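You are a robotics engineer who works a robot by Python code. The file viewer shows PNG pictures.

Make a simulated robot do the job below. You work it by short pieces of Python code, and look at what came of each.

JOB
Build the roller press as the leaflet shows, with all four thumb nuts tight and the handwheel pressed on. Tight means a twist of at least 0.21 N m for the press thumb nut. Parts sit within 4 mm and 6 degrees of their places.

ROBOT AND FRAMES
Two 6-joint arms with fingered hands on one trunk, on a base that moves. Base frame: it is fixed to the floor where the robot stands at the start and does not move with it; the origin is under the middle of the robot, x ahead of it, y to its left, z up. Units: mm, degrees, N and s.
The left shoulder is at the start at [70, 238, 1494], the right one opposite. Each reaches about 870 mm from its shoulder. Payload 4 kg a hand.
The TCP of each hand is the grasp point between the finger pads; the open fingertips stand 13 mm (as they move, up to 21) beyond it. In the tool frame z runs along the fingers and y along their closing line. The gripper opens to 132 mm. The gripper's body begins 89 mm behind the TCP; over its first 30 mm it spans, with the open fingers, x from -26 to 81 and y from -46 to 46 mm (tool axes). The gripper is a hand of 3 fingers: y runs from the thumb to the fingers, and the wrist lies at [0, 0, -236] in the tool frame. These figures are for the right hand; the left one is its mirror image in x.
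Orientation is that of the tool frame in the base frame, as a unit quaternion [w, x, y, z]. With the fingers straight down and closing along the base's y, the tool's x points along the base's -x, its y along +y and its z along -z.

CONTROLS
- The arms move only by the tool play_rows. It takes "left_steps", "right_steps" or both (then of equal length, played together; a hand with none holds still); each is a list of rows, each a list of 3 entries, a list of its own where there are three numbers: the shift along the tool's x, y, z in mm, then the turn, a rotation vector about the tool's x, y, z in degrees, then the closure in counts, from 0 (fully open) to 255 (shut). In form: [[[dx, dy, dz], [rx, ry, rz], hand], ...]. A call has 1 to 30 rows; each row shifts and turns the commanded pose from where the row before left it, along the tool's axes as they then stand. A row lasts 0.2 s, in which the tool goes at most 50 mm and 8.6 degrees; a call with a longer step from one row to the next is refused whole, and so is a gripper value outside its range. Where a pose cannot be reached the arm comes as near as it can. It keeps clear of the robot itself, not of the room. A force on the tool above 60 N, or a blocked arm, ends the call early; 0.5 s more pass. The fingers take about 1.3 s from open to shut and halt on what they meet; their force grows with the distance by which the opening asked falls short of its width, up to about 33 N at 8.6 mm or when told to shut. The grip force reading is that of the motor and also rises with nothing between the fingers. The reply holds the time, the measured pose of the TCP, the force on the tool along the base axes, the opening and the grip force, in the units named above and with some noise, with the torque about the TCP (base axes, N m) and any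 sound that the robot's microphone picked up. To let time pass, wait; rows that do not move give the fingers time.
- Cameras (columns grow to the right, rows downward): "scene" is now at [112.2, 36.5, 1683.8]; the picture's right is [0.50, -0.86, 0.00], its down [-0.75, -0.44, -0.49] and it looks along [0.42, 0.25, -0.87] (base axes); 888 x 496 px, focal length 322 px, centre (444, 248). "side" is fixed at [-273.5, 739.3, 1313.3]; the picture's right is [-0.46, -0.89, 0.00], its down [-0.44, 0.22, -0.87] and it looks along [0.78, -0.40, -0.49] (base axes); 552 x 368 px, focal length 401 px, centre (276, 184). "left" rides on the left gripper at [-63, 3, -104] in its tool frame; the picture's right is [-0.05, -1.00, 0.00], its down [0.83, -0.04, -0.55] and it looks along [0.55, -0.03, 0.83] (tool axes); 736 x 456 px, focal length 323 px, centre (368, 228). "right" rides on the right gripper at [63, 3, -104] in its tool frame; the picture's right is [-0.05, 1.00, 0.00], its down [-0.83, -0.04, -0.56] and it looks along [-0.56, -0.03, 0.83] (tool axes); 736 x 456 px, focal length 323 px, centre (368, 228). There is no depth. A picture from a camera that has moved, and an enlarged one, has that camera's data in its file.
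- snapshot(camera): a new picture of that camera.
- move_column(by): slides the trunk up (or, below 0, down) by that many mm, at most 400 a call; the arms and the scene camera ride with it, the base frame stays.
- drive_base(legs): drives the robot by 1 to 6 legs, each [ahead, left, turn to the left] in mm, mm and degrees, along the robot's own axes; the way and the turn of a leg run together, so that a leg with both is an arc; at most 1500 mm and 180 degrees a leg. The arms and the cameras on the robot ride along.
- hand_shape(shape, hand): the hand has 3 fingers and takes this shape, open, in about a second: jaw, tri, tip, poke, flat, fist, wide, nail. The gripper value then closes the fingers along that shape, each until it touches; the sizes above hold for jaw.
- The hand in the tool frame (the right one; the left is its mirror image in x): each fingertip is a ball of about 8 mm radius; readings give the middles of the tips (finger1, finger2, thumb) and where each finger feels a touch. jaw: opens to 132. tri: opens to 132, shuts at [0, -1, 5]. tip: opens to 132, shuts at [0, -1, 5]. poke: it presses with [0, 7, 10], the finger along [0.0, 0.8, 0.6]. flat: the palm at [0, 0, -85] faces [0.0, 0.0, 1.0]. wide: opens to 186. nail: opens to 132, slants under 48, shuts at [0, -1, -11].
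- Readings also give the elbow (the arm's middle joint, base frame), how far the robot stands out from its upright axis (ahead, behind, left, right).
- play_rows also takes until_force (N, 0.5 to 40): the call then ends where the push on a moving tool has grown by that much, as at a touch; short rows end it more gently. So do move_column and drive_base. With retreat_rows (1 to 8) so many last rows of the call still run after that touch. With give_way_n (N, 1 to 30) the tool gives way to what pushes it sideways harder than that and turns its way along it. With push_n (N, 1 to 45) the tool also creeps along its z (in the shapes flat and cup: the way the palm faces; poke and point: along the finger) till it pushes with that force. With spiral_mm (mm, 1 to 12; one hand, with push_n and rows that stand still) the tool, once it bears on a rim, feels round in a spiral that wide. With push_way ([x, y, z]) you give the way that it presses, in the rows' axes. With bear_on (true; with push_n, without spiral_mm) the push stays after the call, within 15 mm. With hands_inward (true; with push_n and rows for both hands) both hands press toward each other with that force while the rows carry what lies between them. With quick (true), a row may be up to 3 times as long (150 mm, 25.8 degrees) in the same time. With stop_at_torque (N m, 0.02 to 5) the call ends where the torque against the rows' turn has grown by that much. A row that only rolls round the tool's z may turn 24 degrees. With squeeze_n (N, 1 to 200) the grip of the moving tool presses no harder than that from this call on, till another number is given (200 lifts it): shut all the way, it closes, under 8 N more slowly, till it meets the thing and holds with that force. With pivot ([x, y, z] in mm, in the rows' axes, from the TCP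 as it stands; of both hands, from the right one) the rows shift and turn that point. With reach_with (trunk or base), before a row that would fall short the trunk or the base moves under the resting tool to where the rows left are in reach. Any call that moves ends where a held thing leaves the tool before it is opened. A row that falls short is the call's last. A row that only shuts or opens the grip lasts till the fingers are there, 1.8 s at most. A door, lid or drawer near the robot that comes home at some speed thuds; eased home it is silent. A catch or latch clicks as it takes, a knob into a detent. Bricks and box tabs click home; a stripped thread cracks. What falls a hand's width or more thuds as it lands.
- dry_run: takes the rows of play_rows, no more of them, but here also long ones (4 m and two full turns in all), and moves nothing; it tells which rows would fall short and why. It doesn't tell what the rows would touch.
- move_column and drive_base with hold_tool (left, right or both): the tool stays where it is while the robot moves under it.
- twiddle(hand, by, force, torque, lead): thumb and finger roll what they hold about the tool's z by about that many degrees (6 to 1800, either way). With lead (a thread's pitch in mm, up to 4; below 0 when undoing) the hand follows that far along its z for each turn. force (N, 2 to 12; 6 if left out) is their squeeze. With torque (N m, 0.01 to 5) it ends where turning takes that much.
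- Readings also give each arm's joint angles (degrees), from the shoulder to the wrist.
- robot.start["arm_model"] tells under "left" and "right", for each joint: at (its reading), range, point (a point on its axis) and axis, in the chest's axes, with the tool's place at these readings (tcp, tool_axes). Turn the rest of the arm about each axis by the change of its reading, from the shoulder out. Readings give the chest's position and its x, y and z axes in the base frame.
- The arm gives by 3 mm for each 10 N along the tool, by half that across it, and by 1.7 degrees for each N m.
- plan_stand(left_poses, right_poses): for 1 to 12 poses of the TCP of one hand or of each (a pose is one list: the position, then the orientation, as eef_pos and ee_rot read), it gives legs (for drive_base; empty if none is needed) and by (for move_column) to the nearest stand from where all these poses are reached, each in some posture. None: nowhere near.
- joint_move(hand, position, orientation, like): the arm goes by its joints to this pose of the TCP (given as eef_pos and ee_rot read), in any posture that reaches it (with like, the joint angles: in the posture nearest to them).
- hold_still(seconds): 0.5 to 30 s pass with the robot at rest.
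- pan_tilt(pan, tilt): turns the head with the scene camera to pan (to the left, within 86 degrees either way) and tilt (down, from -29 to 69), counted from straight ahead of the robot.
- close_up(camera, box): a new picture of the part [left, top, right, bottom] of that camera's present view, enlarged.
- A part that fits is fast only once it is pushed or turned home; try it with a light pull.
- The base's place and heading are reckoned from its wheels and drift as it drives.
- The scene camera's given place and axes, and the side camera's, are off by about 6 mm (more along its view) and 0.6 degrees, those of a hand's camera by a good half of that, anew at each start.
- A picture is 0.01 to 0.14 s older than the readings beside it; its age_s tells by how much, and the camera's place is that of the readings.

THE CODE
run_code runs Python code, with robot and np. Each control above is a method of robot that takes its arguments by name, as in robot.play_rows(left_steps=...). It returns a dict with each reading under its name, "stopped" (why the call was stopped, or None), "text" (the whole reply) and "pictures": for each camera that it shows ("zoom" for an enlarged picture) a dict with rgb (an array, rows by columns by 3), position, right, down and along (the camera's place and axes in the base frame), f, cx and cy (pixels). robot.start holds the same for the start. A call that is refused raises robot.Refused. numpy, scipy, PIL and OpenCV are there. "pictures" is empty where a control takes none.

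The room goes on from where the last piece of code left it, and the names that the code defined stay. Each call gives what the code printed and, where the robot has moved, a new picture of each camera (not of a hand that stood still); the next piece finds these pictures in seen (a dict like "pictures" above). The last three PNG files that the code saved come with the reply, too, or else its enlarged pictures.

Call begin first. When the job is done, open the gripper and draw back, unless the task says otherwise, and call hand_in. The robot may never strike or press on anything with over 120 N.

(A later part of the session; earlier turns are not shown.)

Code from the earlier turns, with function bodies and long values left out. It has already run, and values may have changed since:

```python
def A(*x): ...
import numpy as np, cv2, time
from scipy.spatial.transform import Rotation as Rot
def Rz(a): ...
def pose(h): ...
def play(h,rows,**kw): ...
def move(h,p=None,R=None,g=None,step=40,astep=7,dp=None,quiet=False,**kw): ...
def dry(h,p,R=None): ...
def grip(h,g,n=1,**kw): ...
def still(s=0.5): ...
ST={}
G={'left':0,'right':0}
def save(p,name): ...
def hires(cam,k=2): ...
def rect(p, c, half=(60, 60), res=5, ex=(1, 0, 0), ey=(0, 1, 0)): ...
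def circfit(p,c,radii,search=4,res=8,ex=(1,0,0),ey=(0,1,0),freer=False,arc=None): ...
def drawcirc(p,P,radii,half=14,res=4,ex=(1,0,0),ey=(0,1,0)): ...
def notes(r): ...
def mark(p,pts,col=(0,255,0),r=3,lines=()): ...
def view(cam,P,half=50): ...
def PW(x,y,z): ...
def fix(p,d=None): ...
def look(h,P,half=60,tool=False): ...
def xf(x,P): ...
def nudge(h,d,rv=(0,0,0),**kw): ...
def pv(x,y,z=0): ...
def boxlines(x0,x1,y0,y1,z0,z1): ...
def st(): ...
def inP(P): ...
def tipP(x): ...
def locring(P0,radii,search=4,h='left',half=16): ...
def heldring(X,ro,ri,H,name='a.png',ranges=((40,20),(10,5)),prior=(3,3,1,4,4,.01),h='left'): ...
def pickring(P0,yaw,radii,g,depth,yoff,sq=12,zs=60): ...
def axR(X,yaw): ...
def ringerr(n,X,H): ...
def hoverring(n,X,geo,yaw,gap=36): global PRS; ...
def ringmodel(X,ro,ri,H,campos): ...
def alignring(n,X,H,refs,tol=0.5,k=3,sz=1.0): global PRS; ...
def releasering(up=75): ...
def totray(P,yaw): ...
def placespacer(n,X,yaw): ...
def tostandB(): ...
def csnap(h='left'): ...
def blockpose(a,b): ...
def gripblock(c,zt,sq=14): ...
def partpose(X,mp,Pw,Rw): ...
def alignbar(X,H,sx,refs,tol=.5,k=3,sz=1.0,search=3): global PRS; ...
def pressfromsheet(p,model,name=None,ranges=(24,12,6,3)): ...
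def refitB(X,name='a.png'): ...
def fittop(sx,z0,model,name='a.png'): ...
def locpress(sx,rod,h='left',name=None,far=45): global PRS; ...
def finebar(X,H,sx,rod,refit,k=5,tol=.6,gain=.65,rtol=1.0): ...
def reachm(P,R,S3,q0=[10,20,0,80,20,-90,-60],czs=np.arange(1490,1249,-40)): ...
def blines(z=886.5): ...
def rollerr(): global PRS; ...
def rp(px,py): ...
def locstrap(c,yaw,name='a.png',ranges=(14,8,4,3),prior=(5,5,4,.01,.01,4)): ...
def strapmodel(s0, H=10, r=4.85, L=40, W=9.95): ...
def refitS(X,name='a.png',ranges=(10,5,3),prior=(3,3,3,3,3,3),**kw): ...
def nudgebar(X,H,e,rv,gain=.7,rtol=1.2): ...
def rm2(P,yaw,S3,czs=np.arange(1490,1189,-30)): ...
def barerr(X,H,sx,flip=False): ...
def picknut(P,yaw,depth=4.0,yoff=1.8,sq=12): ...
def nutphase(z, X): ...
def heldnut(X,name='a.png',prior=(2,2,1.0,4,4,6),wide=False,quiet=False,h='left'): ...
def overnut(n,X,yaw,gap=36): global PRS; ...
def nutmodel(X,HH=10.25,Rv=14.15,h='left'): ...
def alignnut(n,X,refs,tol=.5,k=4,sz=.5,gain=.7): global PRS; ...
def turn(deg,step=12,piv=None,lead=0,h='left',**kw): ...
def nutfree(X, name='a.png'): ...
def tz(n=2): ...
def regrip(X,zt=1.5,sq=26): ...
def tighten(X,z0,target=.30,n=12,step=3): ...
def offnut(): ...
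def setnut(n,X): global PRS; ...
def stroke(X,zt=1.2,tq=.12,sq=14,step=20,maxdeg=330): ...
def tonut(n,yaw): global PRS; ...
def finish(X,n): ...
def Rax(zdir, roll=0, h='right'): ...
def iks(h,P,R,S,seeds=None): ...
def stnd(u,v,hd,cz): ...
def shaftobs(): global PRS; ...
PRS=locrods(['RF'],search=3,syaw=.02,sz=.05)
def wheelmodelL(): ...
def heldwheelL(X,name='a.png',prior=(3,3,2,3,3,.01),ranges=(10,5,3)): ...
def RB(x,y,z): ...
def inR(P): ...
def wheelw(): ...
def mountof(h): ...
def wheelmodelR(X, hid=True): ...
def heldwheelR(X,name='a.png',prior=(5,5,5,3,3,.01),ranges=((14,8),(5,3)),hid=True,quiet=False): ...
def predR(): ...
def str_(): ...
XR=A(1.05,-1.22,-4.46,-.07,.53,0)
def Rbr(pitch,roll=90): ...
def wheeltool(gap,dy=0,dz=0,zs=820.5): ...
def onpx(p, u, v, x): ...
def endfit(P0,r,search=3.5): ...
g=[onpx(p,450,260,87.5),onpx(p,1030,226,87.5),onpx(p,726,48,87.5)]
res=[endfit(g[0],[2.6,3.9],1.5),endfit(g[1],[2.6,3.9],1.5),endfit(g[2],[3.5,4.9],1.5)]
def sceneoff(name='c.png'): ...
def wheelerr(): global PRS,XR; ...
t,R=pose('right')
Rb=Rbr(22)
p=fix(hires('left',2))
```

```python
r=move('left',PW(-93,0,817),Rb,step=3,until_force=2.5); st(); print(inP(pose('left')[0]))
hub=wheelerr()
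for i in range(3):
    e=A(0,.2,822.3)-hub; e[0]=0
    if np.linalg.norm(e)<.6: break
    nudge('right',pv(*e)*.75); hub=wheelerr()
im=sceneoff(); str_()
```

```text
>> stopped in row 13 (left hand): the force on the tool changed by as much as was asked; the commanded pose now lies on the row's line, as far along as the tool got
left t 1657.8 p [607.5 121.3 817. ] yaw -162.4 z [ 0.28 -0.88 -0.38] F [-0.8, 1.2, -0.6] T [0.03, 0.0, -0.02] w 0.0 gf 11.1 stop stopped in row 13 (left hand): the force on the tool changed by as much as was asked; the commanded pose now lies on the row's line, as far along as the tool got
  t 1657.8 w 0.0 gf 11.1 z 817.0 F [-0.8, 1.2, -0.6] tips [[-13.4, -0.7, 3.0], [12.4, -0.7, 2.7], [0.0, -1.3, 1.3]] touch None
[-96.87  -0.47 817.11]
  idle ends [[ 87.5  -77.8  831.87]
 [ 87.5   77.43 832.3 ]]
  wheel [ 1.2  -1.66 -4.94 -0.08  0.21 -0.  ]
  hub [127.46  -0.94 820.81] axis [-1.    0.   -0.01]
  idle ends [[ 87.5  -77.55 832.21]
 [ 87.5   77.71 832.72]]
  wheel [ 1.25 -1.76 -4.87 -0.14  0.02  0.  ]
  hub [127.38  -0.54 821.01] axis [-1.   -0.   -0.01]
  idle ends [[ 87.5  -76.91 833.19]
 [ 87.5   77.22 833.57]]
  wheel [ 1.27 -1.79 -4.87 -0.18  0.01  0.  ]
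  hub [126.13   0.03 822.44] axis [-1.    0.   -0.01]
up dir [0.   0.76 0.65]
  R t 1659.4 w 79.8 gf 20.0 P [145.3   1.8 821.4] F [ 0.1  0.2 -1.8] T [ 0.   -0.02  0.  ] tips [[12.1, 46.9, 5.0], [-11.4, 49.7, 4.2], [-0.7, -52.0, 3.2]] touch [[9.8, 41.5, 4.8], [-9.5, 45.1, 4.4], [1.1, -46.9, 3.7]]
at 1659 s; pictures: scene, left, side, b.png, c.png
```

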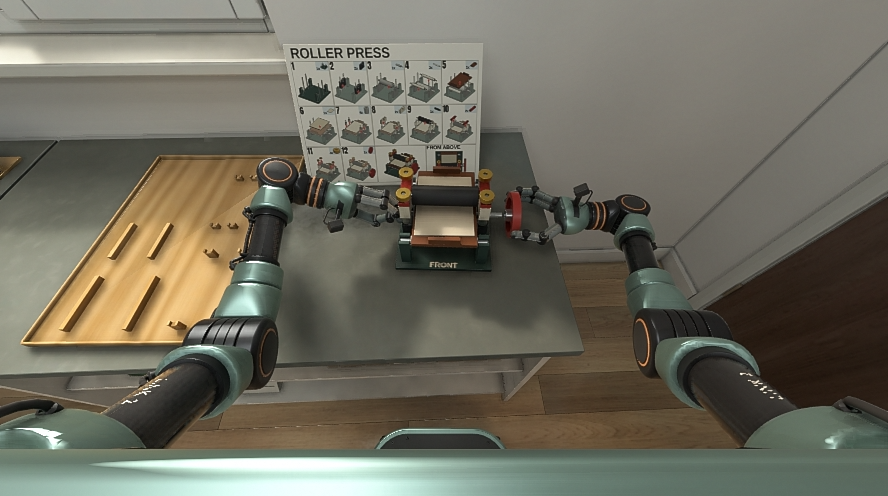

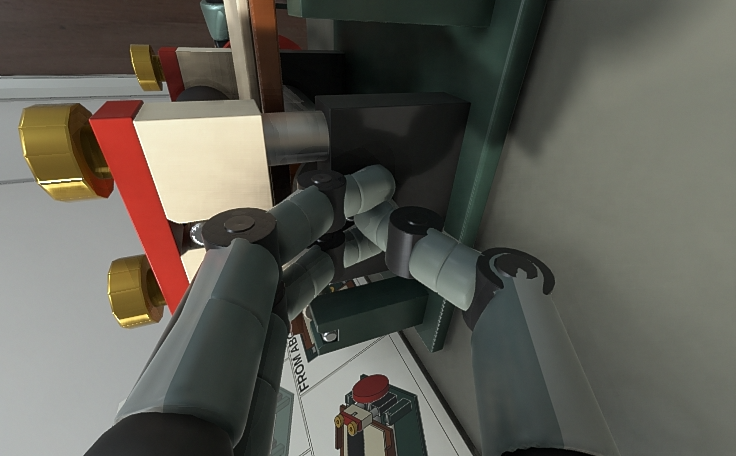

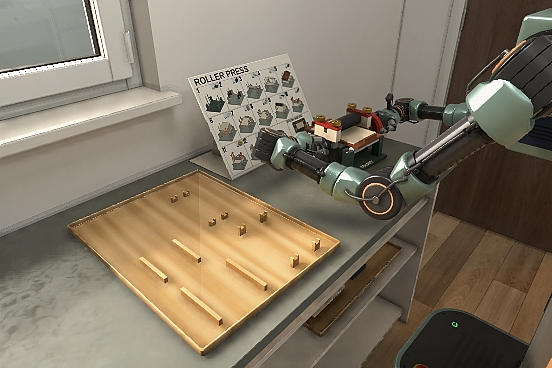

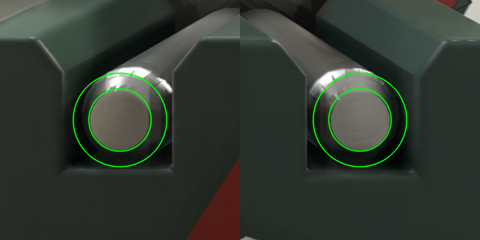

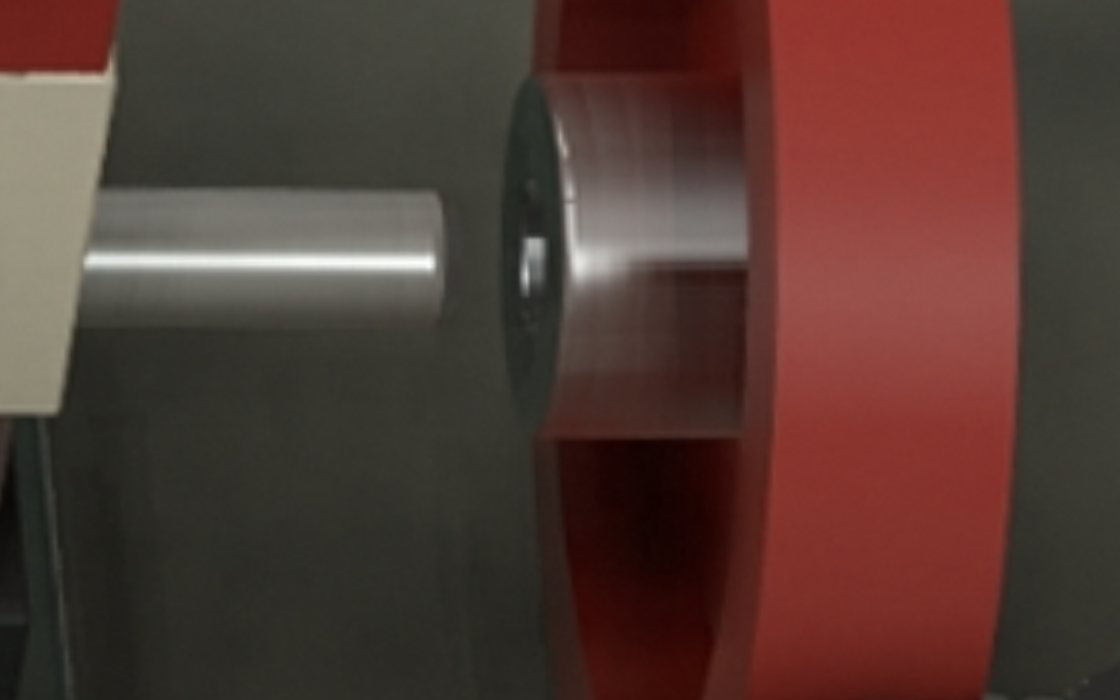

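```python
def pushR(mm,step=1.5,**kw):
    t,R=pose('right'); d=R.T@pv(-1,0,0); n=int(np.ceil(abs(mm)/step))
    r=play('right',[[[float(x) for x in d*mm/n],[0,0,0],G['right']]]*n,**kw); notes(r); str_(); print('  L F',(Rz(PRS[3]-90).T@A(*ST['left_wrist_force'])).round(1),inP(pose('left')[0]).round(1)); return r
r=pushR(22,until_force=4); hub=wheelerr(); im=sceneoff()
```

```text
R t 1662.9 w 79.7 gf 19.7 P [124.6   2.1 821.2] F [ 2.2 -0.3 -5.7] T [ 0.04 -0.02 -0.03] tips [[12.1, 46.9, 5.0], [-11.4, 49.7, 4.2], [-0.7, -52.0, 3.2]] touch [[11.0, 42.5, 5.2], [-9.2, 45.5, 6.3], [0.6, -48.6, 3.8]]
  L F [-5.2  0.2  0.1] [-97.2  -0.4 815.9]
  idle ends [[ 87.5  -77.72 830.55]
 [ 87.5   77.46 831.12]]
  wheel [ 1.16 -1.85 -5.18 -0.26 -0.34  0.  ]
  hub [105.82   0.47 823.35] axis [-1.    0.   -0.02]
up dir [0.   0.76 0.64]
at 1664 s; pictures: scene, right, side, b.png, c.png
```

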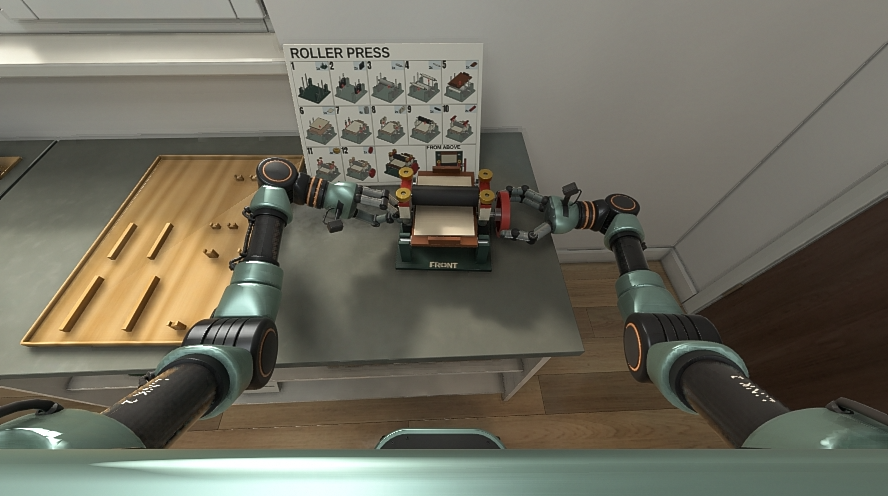

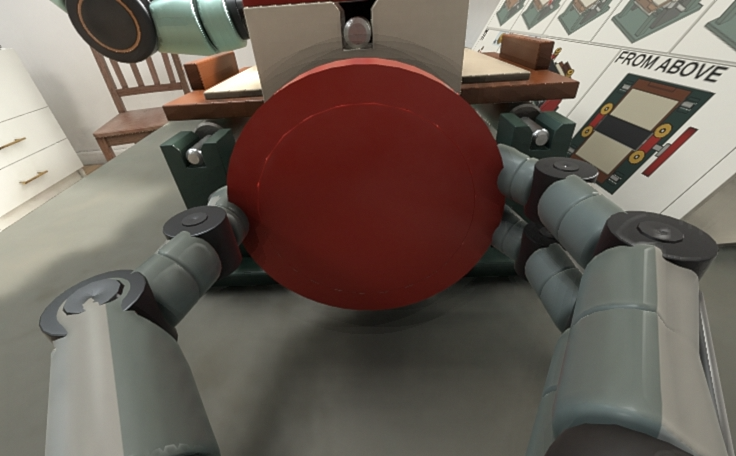

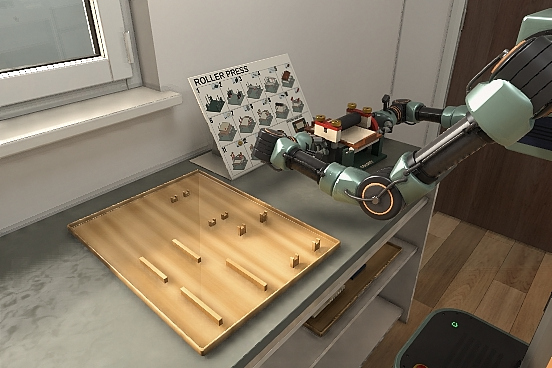

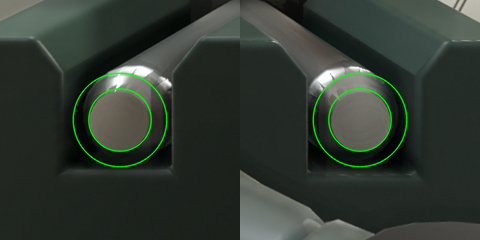

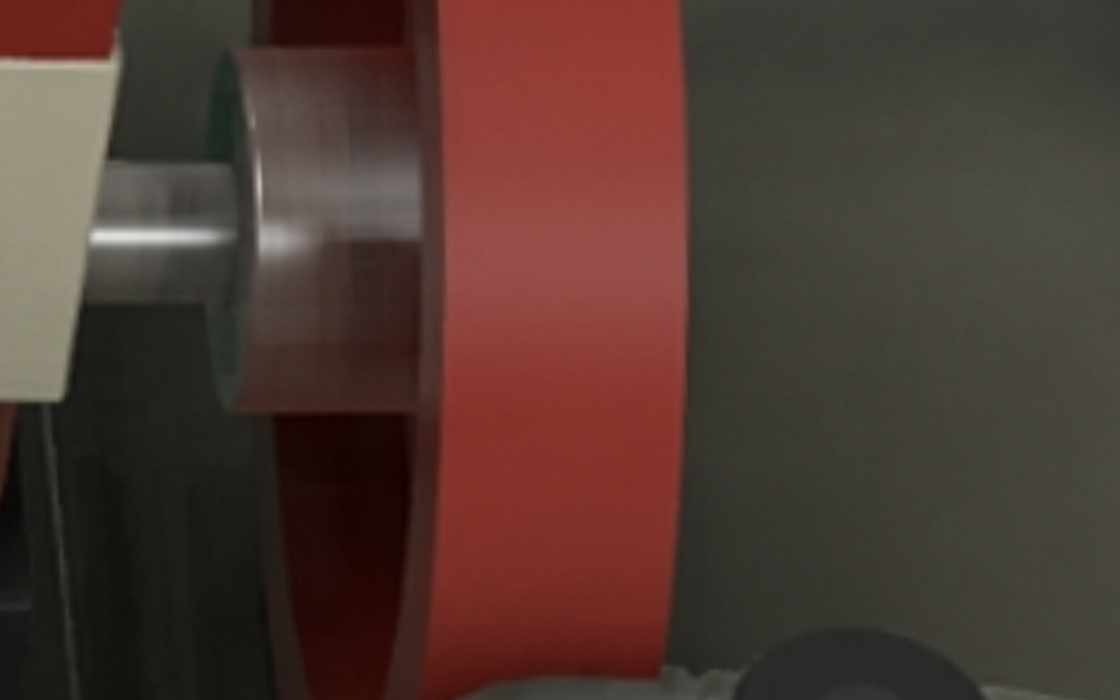

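```python
nudge('right',A(0,0,-1.3)); still(.5); str_(); im0=sceneoff()
r=play('right',[[[0,0,0],[0,0,0],255]],squeeze_n=30); str_()
r=pushR(7,step=.7,until_force=10); still(.5); str_(); hub=wheelerr(); im=sceneoff(); save(np.vstack([im0[:450],im[:450]]),'c.png')
```

```text
R t 1664.9 w 79.6 gf 20.0 P [124.9   2.1 821.9] F [-0.5  0.9 -1.9] T [-0.05 -0.03  0.02] tips [[12.1, 46.9, 5.0], [-11.4, 49.7, 4.2], [-0.7, -52.0, 3.2]] touch [[9.9, 42.8, 5.1], [-10.0, 45.4, 4.7], [0.3, -49.2, 4.2]]
up dir [0.   0.76 0.64]
  R t 1666.5 w 78.4 gf 30.4 P [124.8   1.9 821.7] F [-0.7 -0.3 -2. ] T [0.01 0.03 0.  ] tips [[12.1, 46.9, 5.0], [-11.4, 49.7, 4.2], [0.8, -50.4, 3.9]] touch [[9.9, 41.9, 4.7], [-8.9, 44.8, 5.4], [0.9, -47.2, 4.7]]
  >> heard: snap
  R t 1669.0 w 78.0 gf 29.8 P [121.3   2.8 820.6] F [ 6.8 -0.8 -1.8] T [-0.04  0.02  0.02] tips [[12.1, 46.9, 5.0], [-11.4, 49.7, 4.2], [-0.4, -50.0, 4.1]] touch [[10.8, 43.0, 5.2], [-9.6, 44.8, 4.9], [1.5, -47.5, 4.1]]
  L F [-5.   0.2 -1.4] [-98.7  -0.9 816.1]
  R t 1669.6 w 77.9 gf 29.9 P [121.2   2.8 820.5] F [ 7.8 -1.  -2.3] T [-0.03  0.05  0.  ] tips [[12.1, 46.9, 5.0], [-12.3, 47.7, 5.0], [-0.4, -50.0, 4.1]] touch [[10.0, 43.6, 4.6], [-9.0, 45.5, 5.0], [1.1, -48.0, 3.9]]
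  idle ends [[ 87.5  -76.55 832.92]
 [ 87.5   78.04 833.29]]
  wheel [ 1.71 -1.64 -5.41 -0.27  0.51 -0.  ]
  hub [102.63   0.55 821.38] axis [-1.    0.01 -0.  ]
up dir [0.   0.76 0.65]
at 1670 s; pictures: scene, side, b.png, c.png
```

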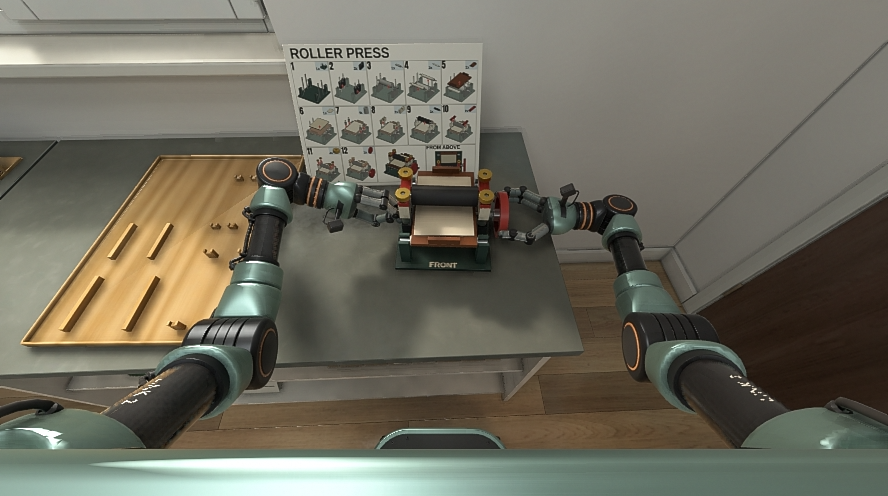

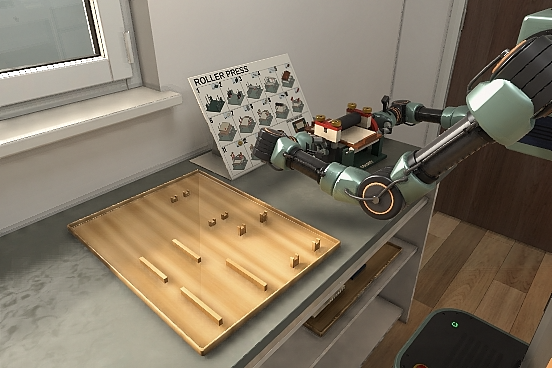

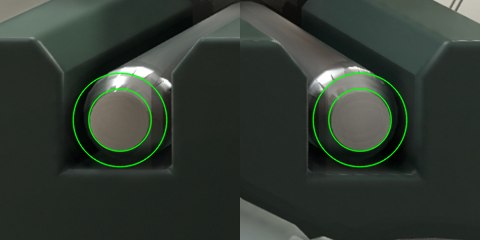

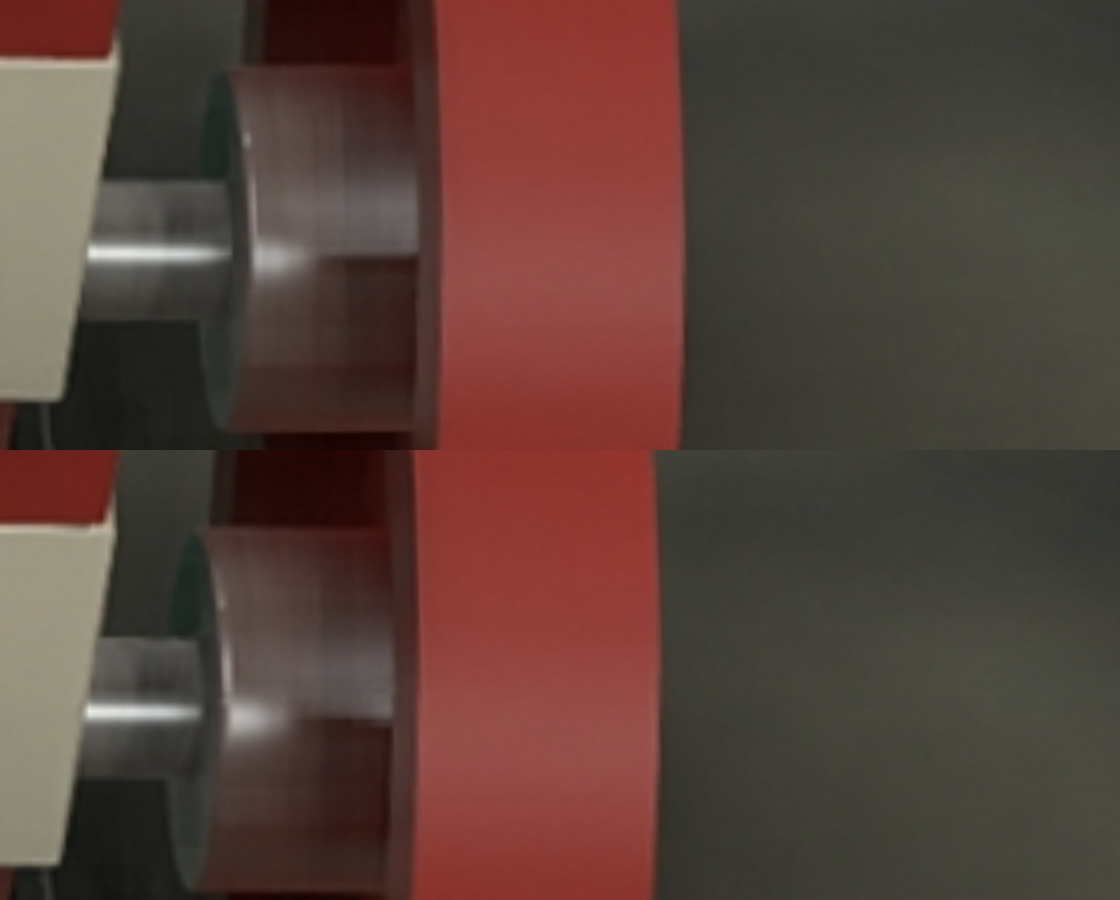

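```python
r=pushR(4,step=.5,until_force=7); still(.5); str_(); im1=sceneoff()
r=pushR(-4,step=1); still(.5); str_()
r=pushR(-8,step=.7,until_force=5); still(.5); str_(); im2=sceneoff(); save(np.vstack([im1[:450],im2[:450]]),'c.png')
```

```text
R t 1671.7 w 77.6 gf 29.7 P [120.9   0.2 819.1] F [12.5  0.6 -0.8] T [ 0.01  0.04 -0.03] tips [[12.1, 46.9, 5.0], [-12.3, 49.0, 5.0], [-0.4, -50.0, 4.1]] touch [[10.0, 43.4, 5.5], [-8.7, 45.0, 4.6], [0.8, -46.9, 3.7]]
  L F [-5.2  1.2  1.6] [-97.4  -0.8 816.9]
  R t 1672.4 w 77.5 gf 30.2 P [120.9   0.4 819.1] F [13.  -0.8 -0.1] T [ 0.04  0.02 -0.03] tips [[12.1, 46.9, 5.0], [-12.2, 48.2, 5.1], [-0.4, -50.0, 4.1]] touch [[10.0, 43.4, 5.3], [-8.5, 44.9, 4.4], [1.8, -46.5, 3.0]]
up dir [0.   0.76 0.65]
  R t 1673.7 w 77.6 gf 30.1 P [121.1   0.4 819.2] F [ 7.1  0.1 -3.7] T [0.03 0.03 0.01] tips [[12.1, 46.9, 5.0], [-12.4, 48.6, 4.7], [-0.4, -50.0, 4.1]] touch [[9.9, 43.1, 4.3], [-8.6, 44.5, 4.6], [1.7, -46.3, 4.8]]
  L F [-5.3 -1.1 -0.6] [-97.4  -0.7 816.8]
  R t 1674.2 w 77.6 gf 29.5 P [121.1   0.3 819.2] F [ 7.1  0.1 -3.9] T [ 0.01  0.05 -0.02] tips [[12.1, 46.9, 5.0], [-12.4, 48.6, 4.7], [-0.4, -50.0, 4.1]] touch [[10.3, 43.1, 4.2], [-8.8, 44.6, 5.5], [0.8, -47.4, 3.9]]
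  R t 1677.2 w 77.6 gf 30.2 P [125.7   1.7 819.7] F [-1.6 -1.8 -4.6] T [0.02 0.   0.05] tips [[12.1, 46.9, 5.0], [-11.8, 48.1, 5.8], [-0.4, -50.0, 4.1]] touch [[10.3, 42.7, 4.6], [-9.3, 44.9, 5.5], [1.1, -46.8, 4.5]]
  L F [-2.6  0.4 -0.1] [-97.6  -0.4 816.1]
  R t 1677.7 w 77.6 gf 29.9 P [125.7   1.7 819.7] F [-1.4 -0.6 -4.7] T [ 0.05 -0.01  0.06] tips [[12.1, 46.9, 5.0], [-11.8, 48.1, 5.8], [-0.4, -50.0, 4.1]] touch [[10.2, 43.1, 5.0], [-9.1, 44.9, 5.0], [1.5, -47.0, 4.6]]
up dir [0.   0.76 0.65]
at 1678 s; pictures: scene, side, c.png
```

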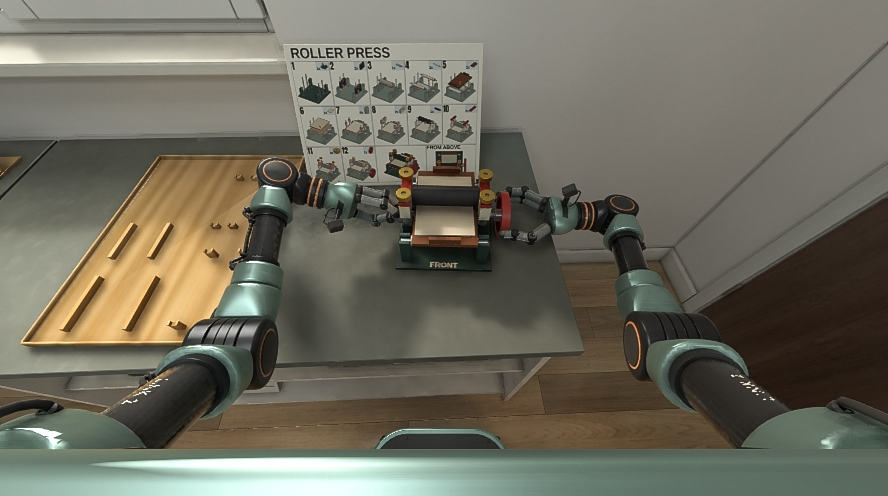

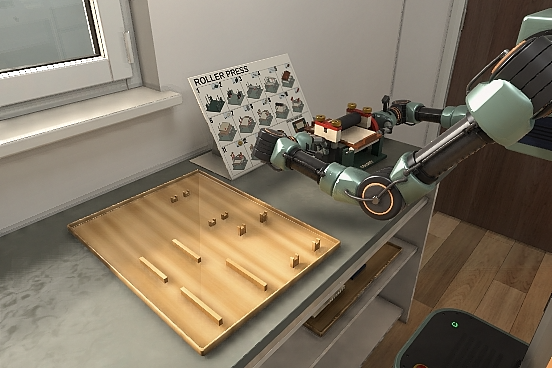

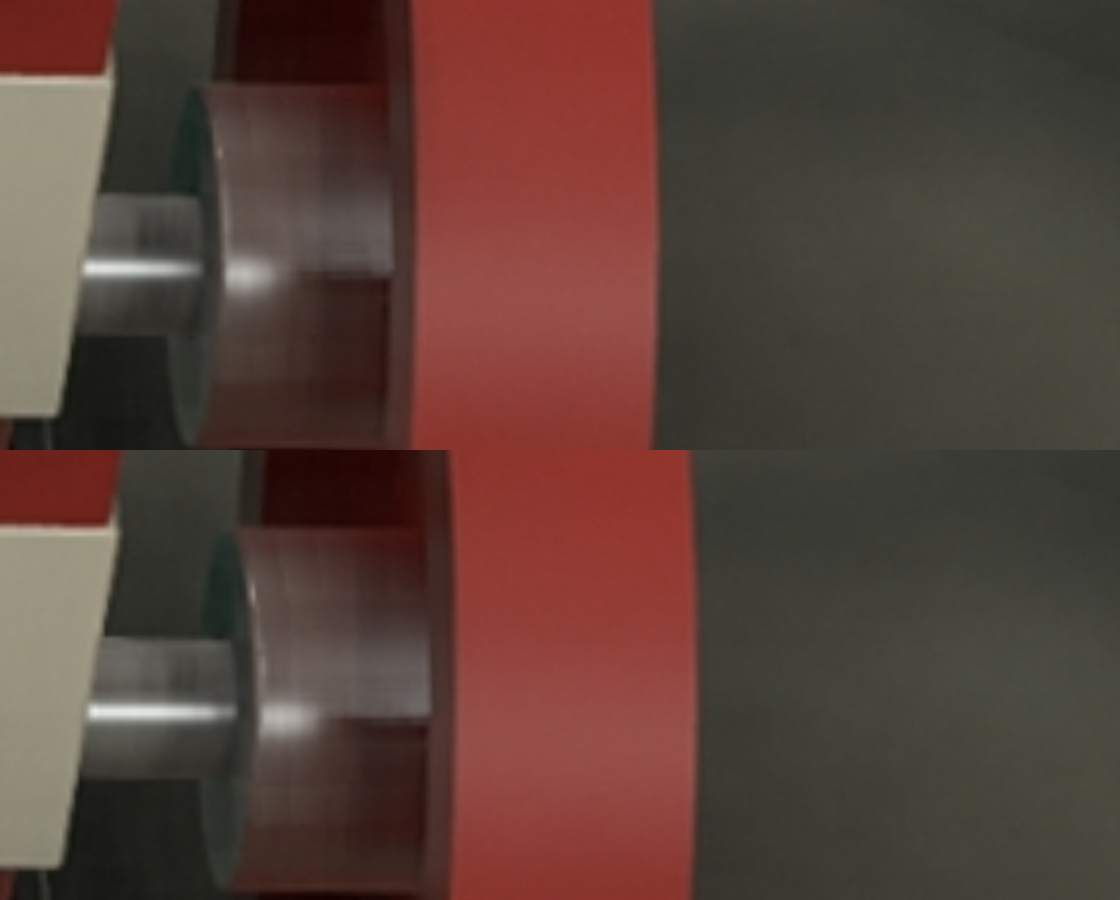

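```python
import inspect
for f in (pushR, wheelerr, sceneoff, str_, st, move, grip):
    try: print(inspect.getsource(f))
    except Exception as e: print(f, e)
r=robot.hold_still(seconds=0.6); print(r['text'])
```

```text
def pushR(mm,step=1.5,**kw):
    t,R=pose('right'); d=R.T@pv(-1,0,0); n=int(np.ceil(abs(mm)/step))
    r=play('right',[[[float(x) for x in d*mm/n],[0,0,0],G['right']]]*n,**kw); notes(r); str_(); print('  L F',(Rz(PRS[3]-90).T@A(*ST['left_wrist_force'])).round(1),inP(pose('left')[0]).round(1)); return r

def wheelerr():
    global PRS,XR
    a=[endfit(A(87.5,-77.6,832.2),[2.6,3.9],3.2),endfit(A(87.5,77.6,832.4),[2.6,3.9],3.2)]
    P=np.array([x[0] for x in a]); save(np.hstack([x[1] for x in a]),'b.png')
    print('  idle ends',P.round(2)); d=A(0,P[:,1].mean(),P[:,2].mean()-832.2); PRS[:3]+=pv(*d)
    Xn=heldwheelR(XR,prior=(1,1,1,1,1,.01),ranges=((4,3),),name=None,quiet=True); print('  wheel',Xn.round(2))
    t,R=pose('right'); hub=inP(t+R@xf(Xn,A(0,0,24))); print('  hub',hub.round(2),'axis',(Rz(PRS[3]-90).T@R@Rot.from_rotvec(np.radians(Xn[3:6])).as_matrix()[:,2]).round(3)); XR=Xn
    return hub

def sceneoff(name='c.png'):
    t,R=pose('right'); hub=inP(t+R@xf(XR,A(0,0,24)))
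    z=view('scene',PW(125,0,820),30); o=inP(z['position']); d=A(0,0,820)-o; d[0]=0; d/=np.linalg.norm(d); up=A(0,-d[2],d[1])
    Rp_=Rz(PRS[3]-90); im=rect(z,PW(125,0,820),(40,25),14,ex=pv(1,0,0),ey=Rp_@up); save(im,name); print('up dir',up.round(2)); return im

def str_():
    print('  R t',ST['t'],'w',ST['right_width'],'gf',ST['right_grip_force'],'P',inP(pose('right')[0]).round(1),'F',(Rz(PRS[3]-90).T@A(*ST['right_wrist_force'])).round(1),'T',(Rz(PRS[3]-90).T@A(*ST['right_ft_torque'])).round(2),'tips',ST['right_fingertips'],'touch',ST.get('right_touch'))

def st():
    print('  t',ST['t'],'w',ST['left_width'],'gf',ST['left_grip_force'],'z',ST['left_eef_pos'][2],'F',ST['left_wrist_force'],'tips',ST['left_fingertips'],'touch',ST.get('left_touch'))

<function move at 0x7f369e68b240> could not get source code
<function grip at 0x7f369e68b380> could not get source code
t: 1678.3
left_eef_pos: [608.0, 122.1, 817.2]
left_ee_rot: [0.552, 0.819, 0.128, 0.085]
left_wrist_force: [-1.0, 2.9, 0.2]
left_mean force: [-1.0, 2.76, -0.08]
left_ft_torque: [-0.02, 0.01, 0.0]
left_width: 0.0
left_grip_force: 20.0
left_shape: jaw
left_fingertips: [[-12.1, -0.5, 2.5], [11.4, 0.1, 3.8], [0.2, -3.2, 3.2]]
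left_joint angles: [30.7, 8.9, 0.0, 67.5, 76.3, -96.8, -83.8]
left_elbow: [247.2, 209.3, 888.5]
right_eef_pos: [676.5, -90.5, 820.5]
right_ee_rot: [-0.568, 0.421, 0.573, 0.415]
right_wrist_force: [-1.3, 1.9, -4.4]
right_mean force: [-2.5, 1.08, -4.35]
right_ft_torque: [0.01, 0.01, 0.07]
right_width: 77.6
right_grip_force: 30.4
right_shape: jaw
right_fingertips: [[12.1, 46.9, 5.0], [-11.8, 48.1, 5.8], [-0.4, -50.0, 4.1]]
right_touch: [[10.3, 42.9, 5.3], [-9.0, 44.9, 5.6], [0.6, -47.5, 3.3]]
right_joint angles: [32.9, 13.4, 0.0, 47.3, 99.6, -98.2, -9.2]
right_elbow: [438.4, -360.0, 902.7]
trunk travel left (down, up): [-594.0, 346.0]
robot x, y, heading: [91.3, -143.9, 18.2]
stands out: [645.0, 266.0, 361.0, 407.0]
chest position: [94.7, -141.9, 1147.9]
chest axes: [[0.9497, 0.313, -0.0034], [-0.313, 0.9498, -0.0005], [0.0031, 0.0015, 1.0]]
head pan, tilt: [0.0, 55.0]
at 1678 s; pictures: scene, side
```

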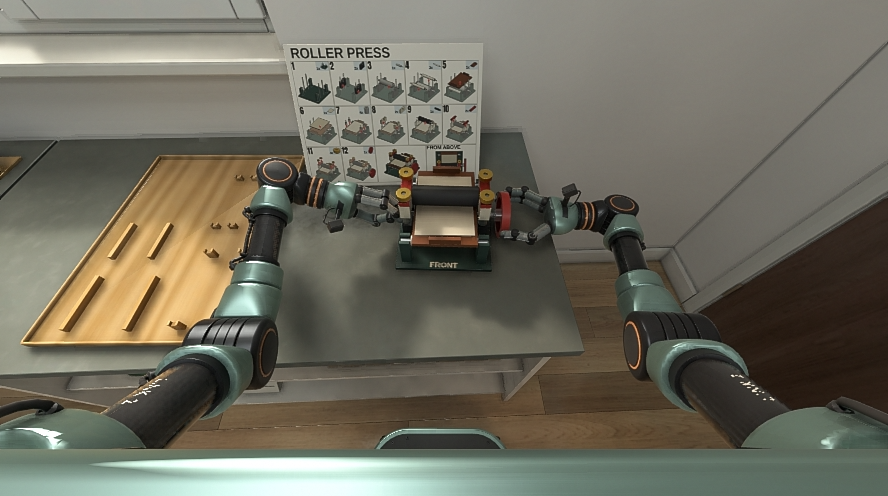

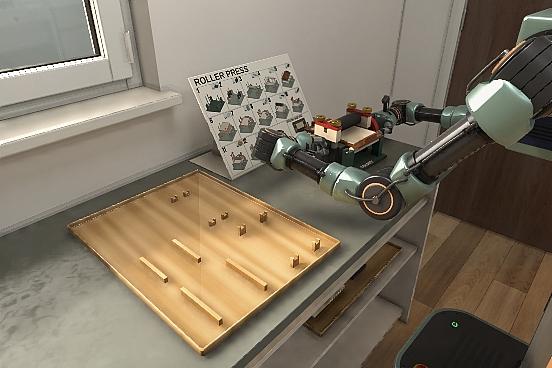

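```python
im0=sceneoff('a.png')
pushR(-1.5,step=.5)
r=robot.hold_still(seconds=0.6); print('mean', (Rz(PRS[3]-90).T@A(*r['right_mean force'])).round(2), (Rz(PRS[3]-90).T@A(*r['left_mean force'])).round(2))
im1=sceneoff('b.png')
save(np.vstack([im0,im1]),'c.png')
```

```text
up dir [0.   0.76 0.65]
  R t 1679.4 w 77.6 gf 29.8 P [126.3   2.1 819.7] F [-2.3 -0.  -2.7] T [-0.    0.02  0.06] tips [[12.1, 46.9, 5.0], [-11.8, 48.1, 5.8], [-0.4, -50.0, 4.1]] touch [[9.9, 42.6, 5.4], [-9.1, 45.5, 5.3], [0.5, -46.4, 3.4]]
  L F [-2.4  0.3  0.2] [-97.   -0.3 816.2]
mean [-2.34 -0.2  -3.67] [-2.1  -0.04 -0.68]
up dir [0.   0.76 0.65]
at 1680 s; pictures: scene, side, a.png, b.png, c.png
```

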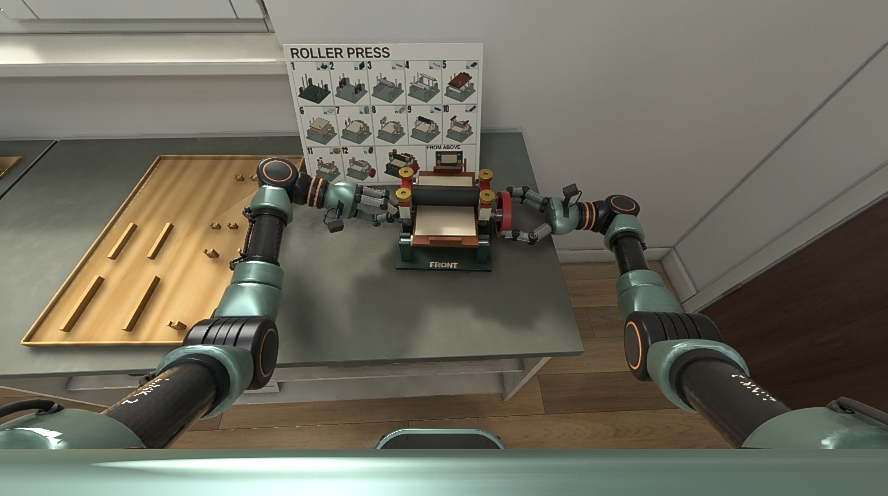

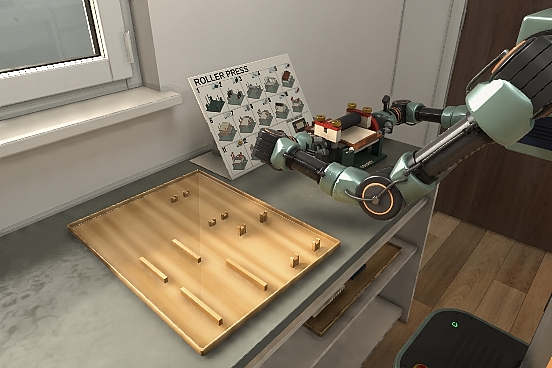

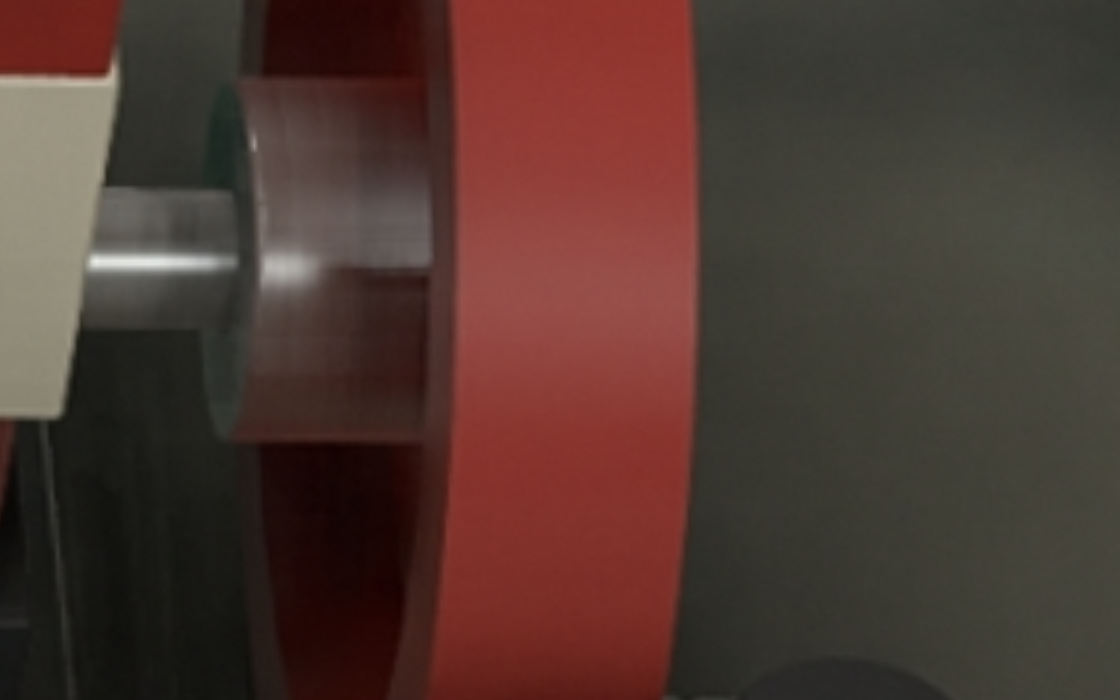

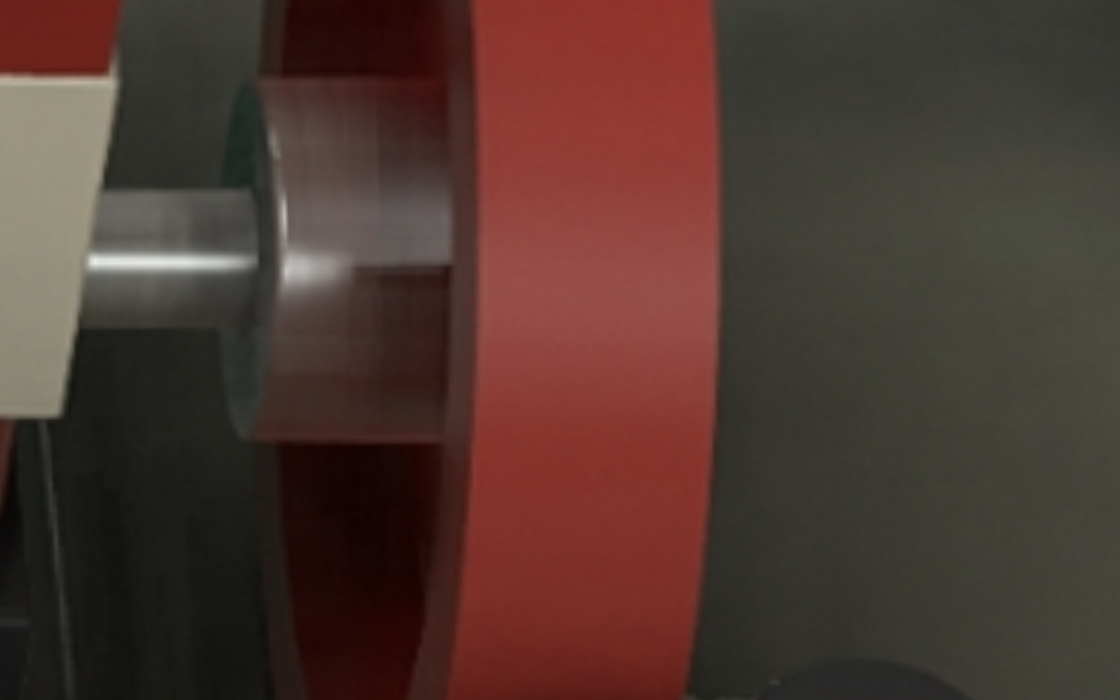

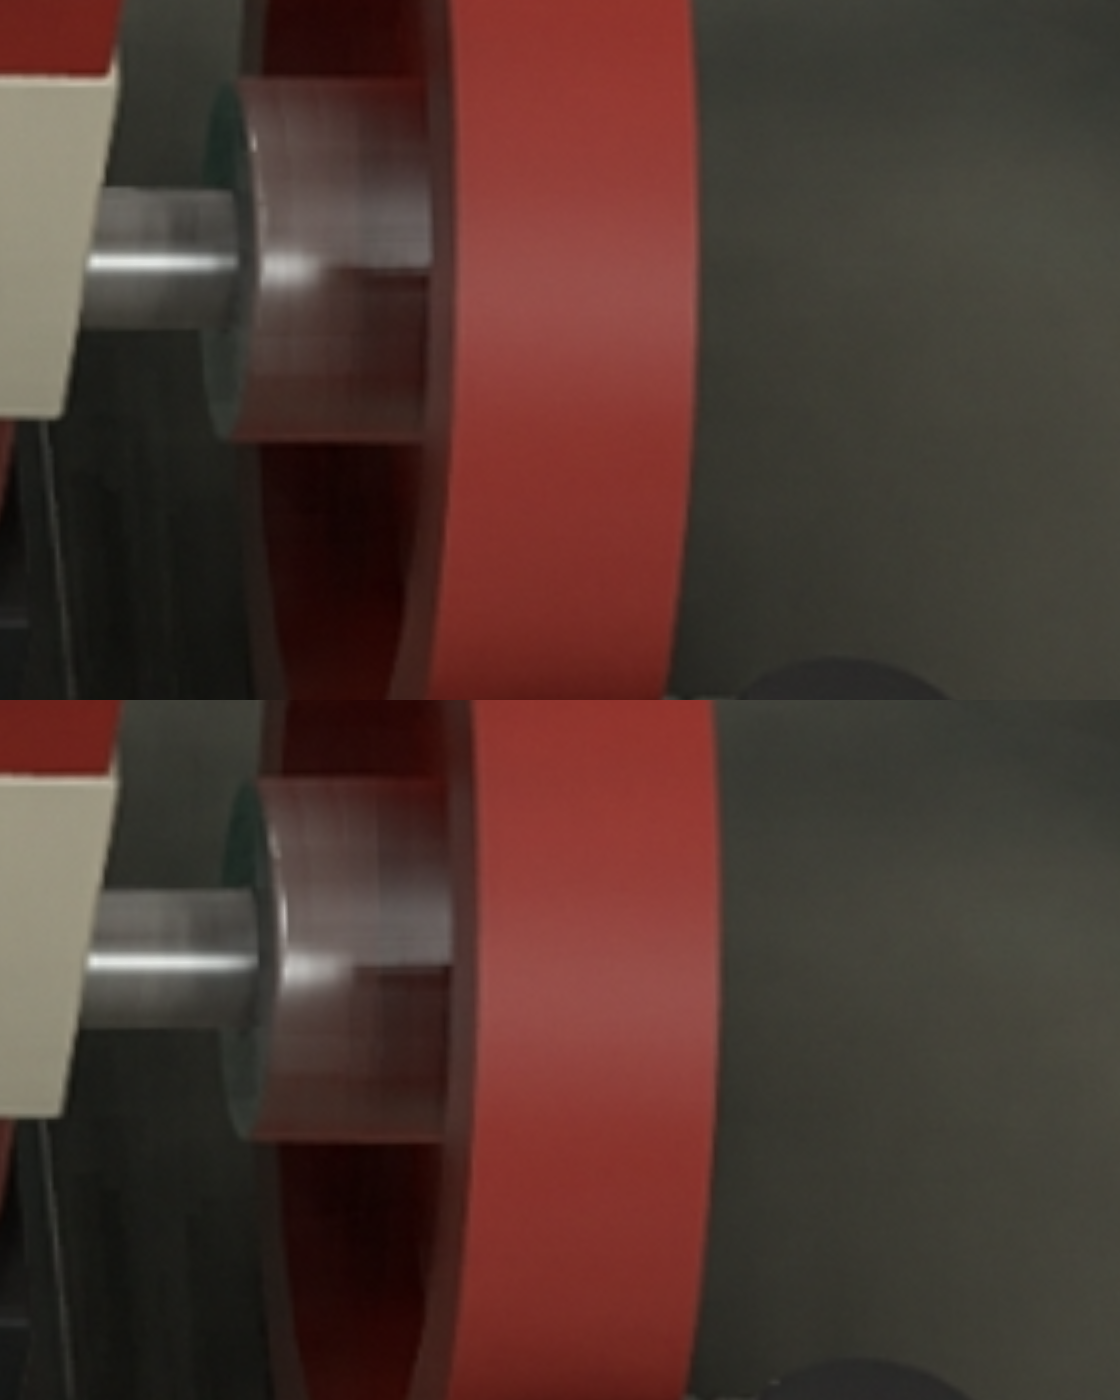

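```python
z=view('scene',PW(-90,0,820),45); save(z['rgb'],'a.png')
r=robot.snapshot(camera='left'); save(r['pictures']['left']['rgb'],'b.png')
r=robot.snapshot(camera='right'); save(r['pictures']['right']['rgb'],'c.png')
```

```text
at 1680 s; pictures: a.png, b.png, c.png
```

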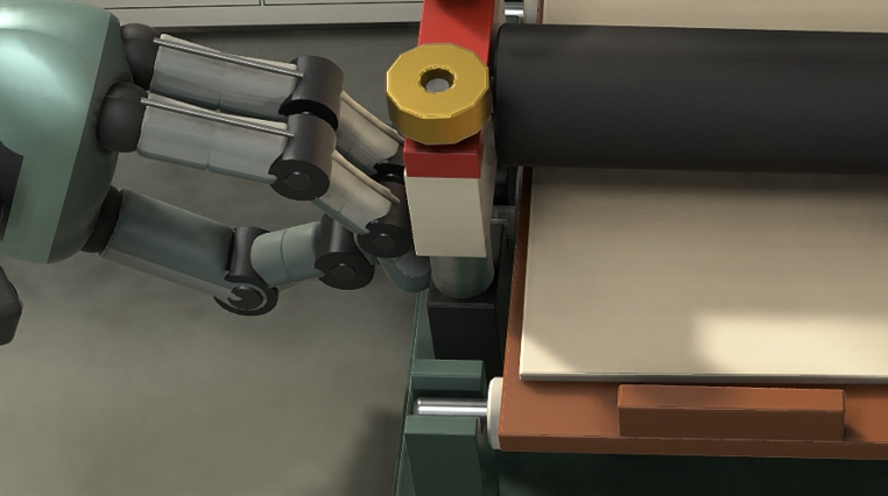

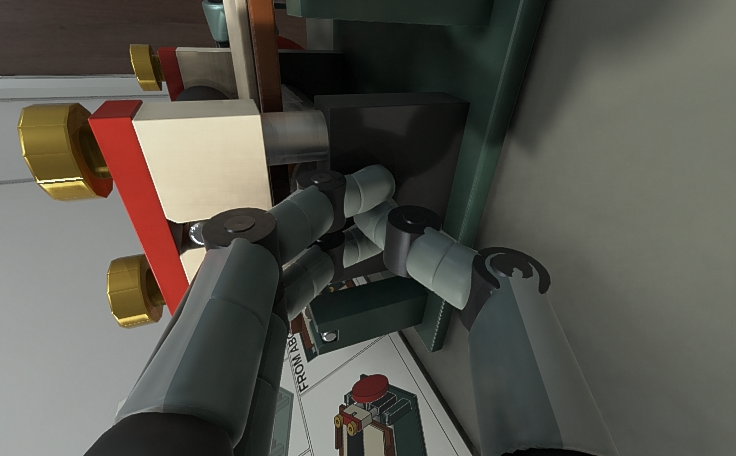

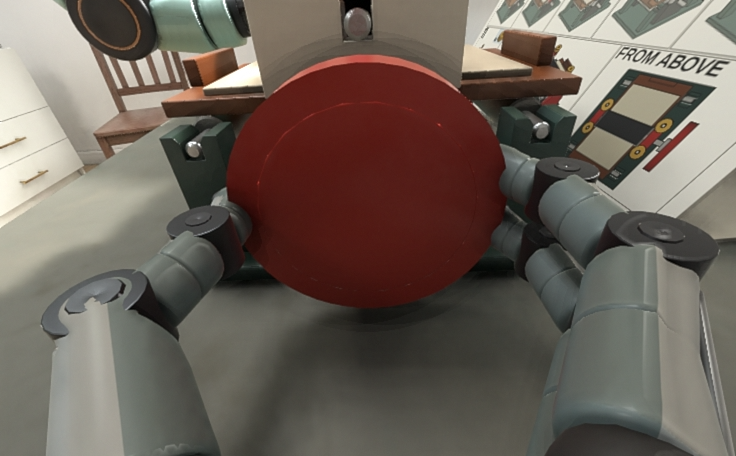

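```python
def leftend():
    z=view('scene',PW(-70,0,820),22); o=inP(z['position']); d=A(0,0,820)-o; d[0]=0; d/=np.linalg.norm(d); up=A(0,-d[2],d[1])
    Rp_=Rz(PRS[3]-90); return rect(z,PW(-70,0,820),(20,20),14,ex=pv(1,0,0),ey=Rp_@up)
def rightend():
    z=view('scene',PW(70,0,820),22); o=inP(z['position']); d=A(0,0,820)-o; d[0]=0; d/=np.linalg.norm(d); up=A(0,-d[2],d[1])
    Rp_=Rz(PRS[3]-90); return rect(z,PW(70,0,820),(20,20),14,ex=pv(1,0,0),ey=Rp_@up)
L0=leftend(); R0=rightend(); H0=sceneoff('b.png')
pushR(3,step=.5)
r=robot.hold_still(seconds=0.6); print('mean', (Rz(PRS[3]-90).T@A(*r['right_mean force'])).round(2), (Rz(PRS[3]-90).T@A(*r['left_mean force'])).round(2))
L1=leftend(); R1=rightend(); H1=sceneoff('b.png')
def br(im): return (255*(np.asarray(im)/255.)**0.6).astype(np.uint8)
save(br(np.vstack([np.hstack([L0,R0]),np.hstack([L1,R1])])),'a.png')
save(np.vstack([H0[100:500],H1[100:500]]),'b.png')
```

```text
up dir [0.   0.76 0.65]
  R t 1681.7 w 77.6 gf 29.9 P [125.3   1.5 819.2] F [ 1.5 -0.7 -3.4] T [0.   0.01 0.03] tips [[12.1, 46.9, 5.0], [-11.8, 48.1, 5.8], [-0.4, -50.0, 4.1]] touch [[9.9, 42.5, 5.4], [-9.4, 45.0, 5.3], [0.6, -47.1, 3.5]]
  L F [-3.7  1.4 -0.1] [-97.3  -0.4 816.4]
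mean [ 1.27 -0.84 -3.56] [-3.43  0.62  0.12]
up dir [0.   0.76 0.65]
at 1682 s; pictures: scene, side, a.png, b.png
```

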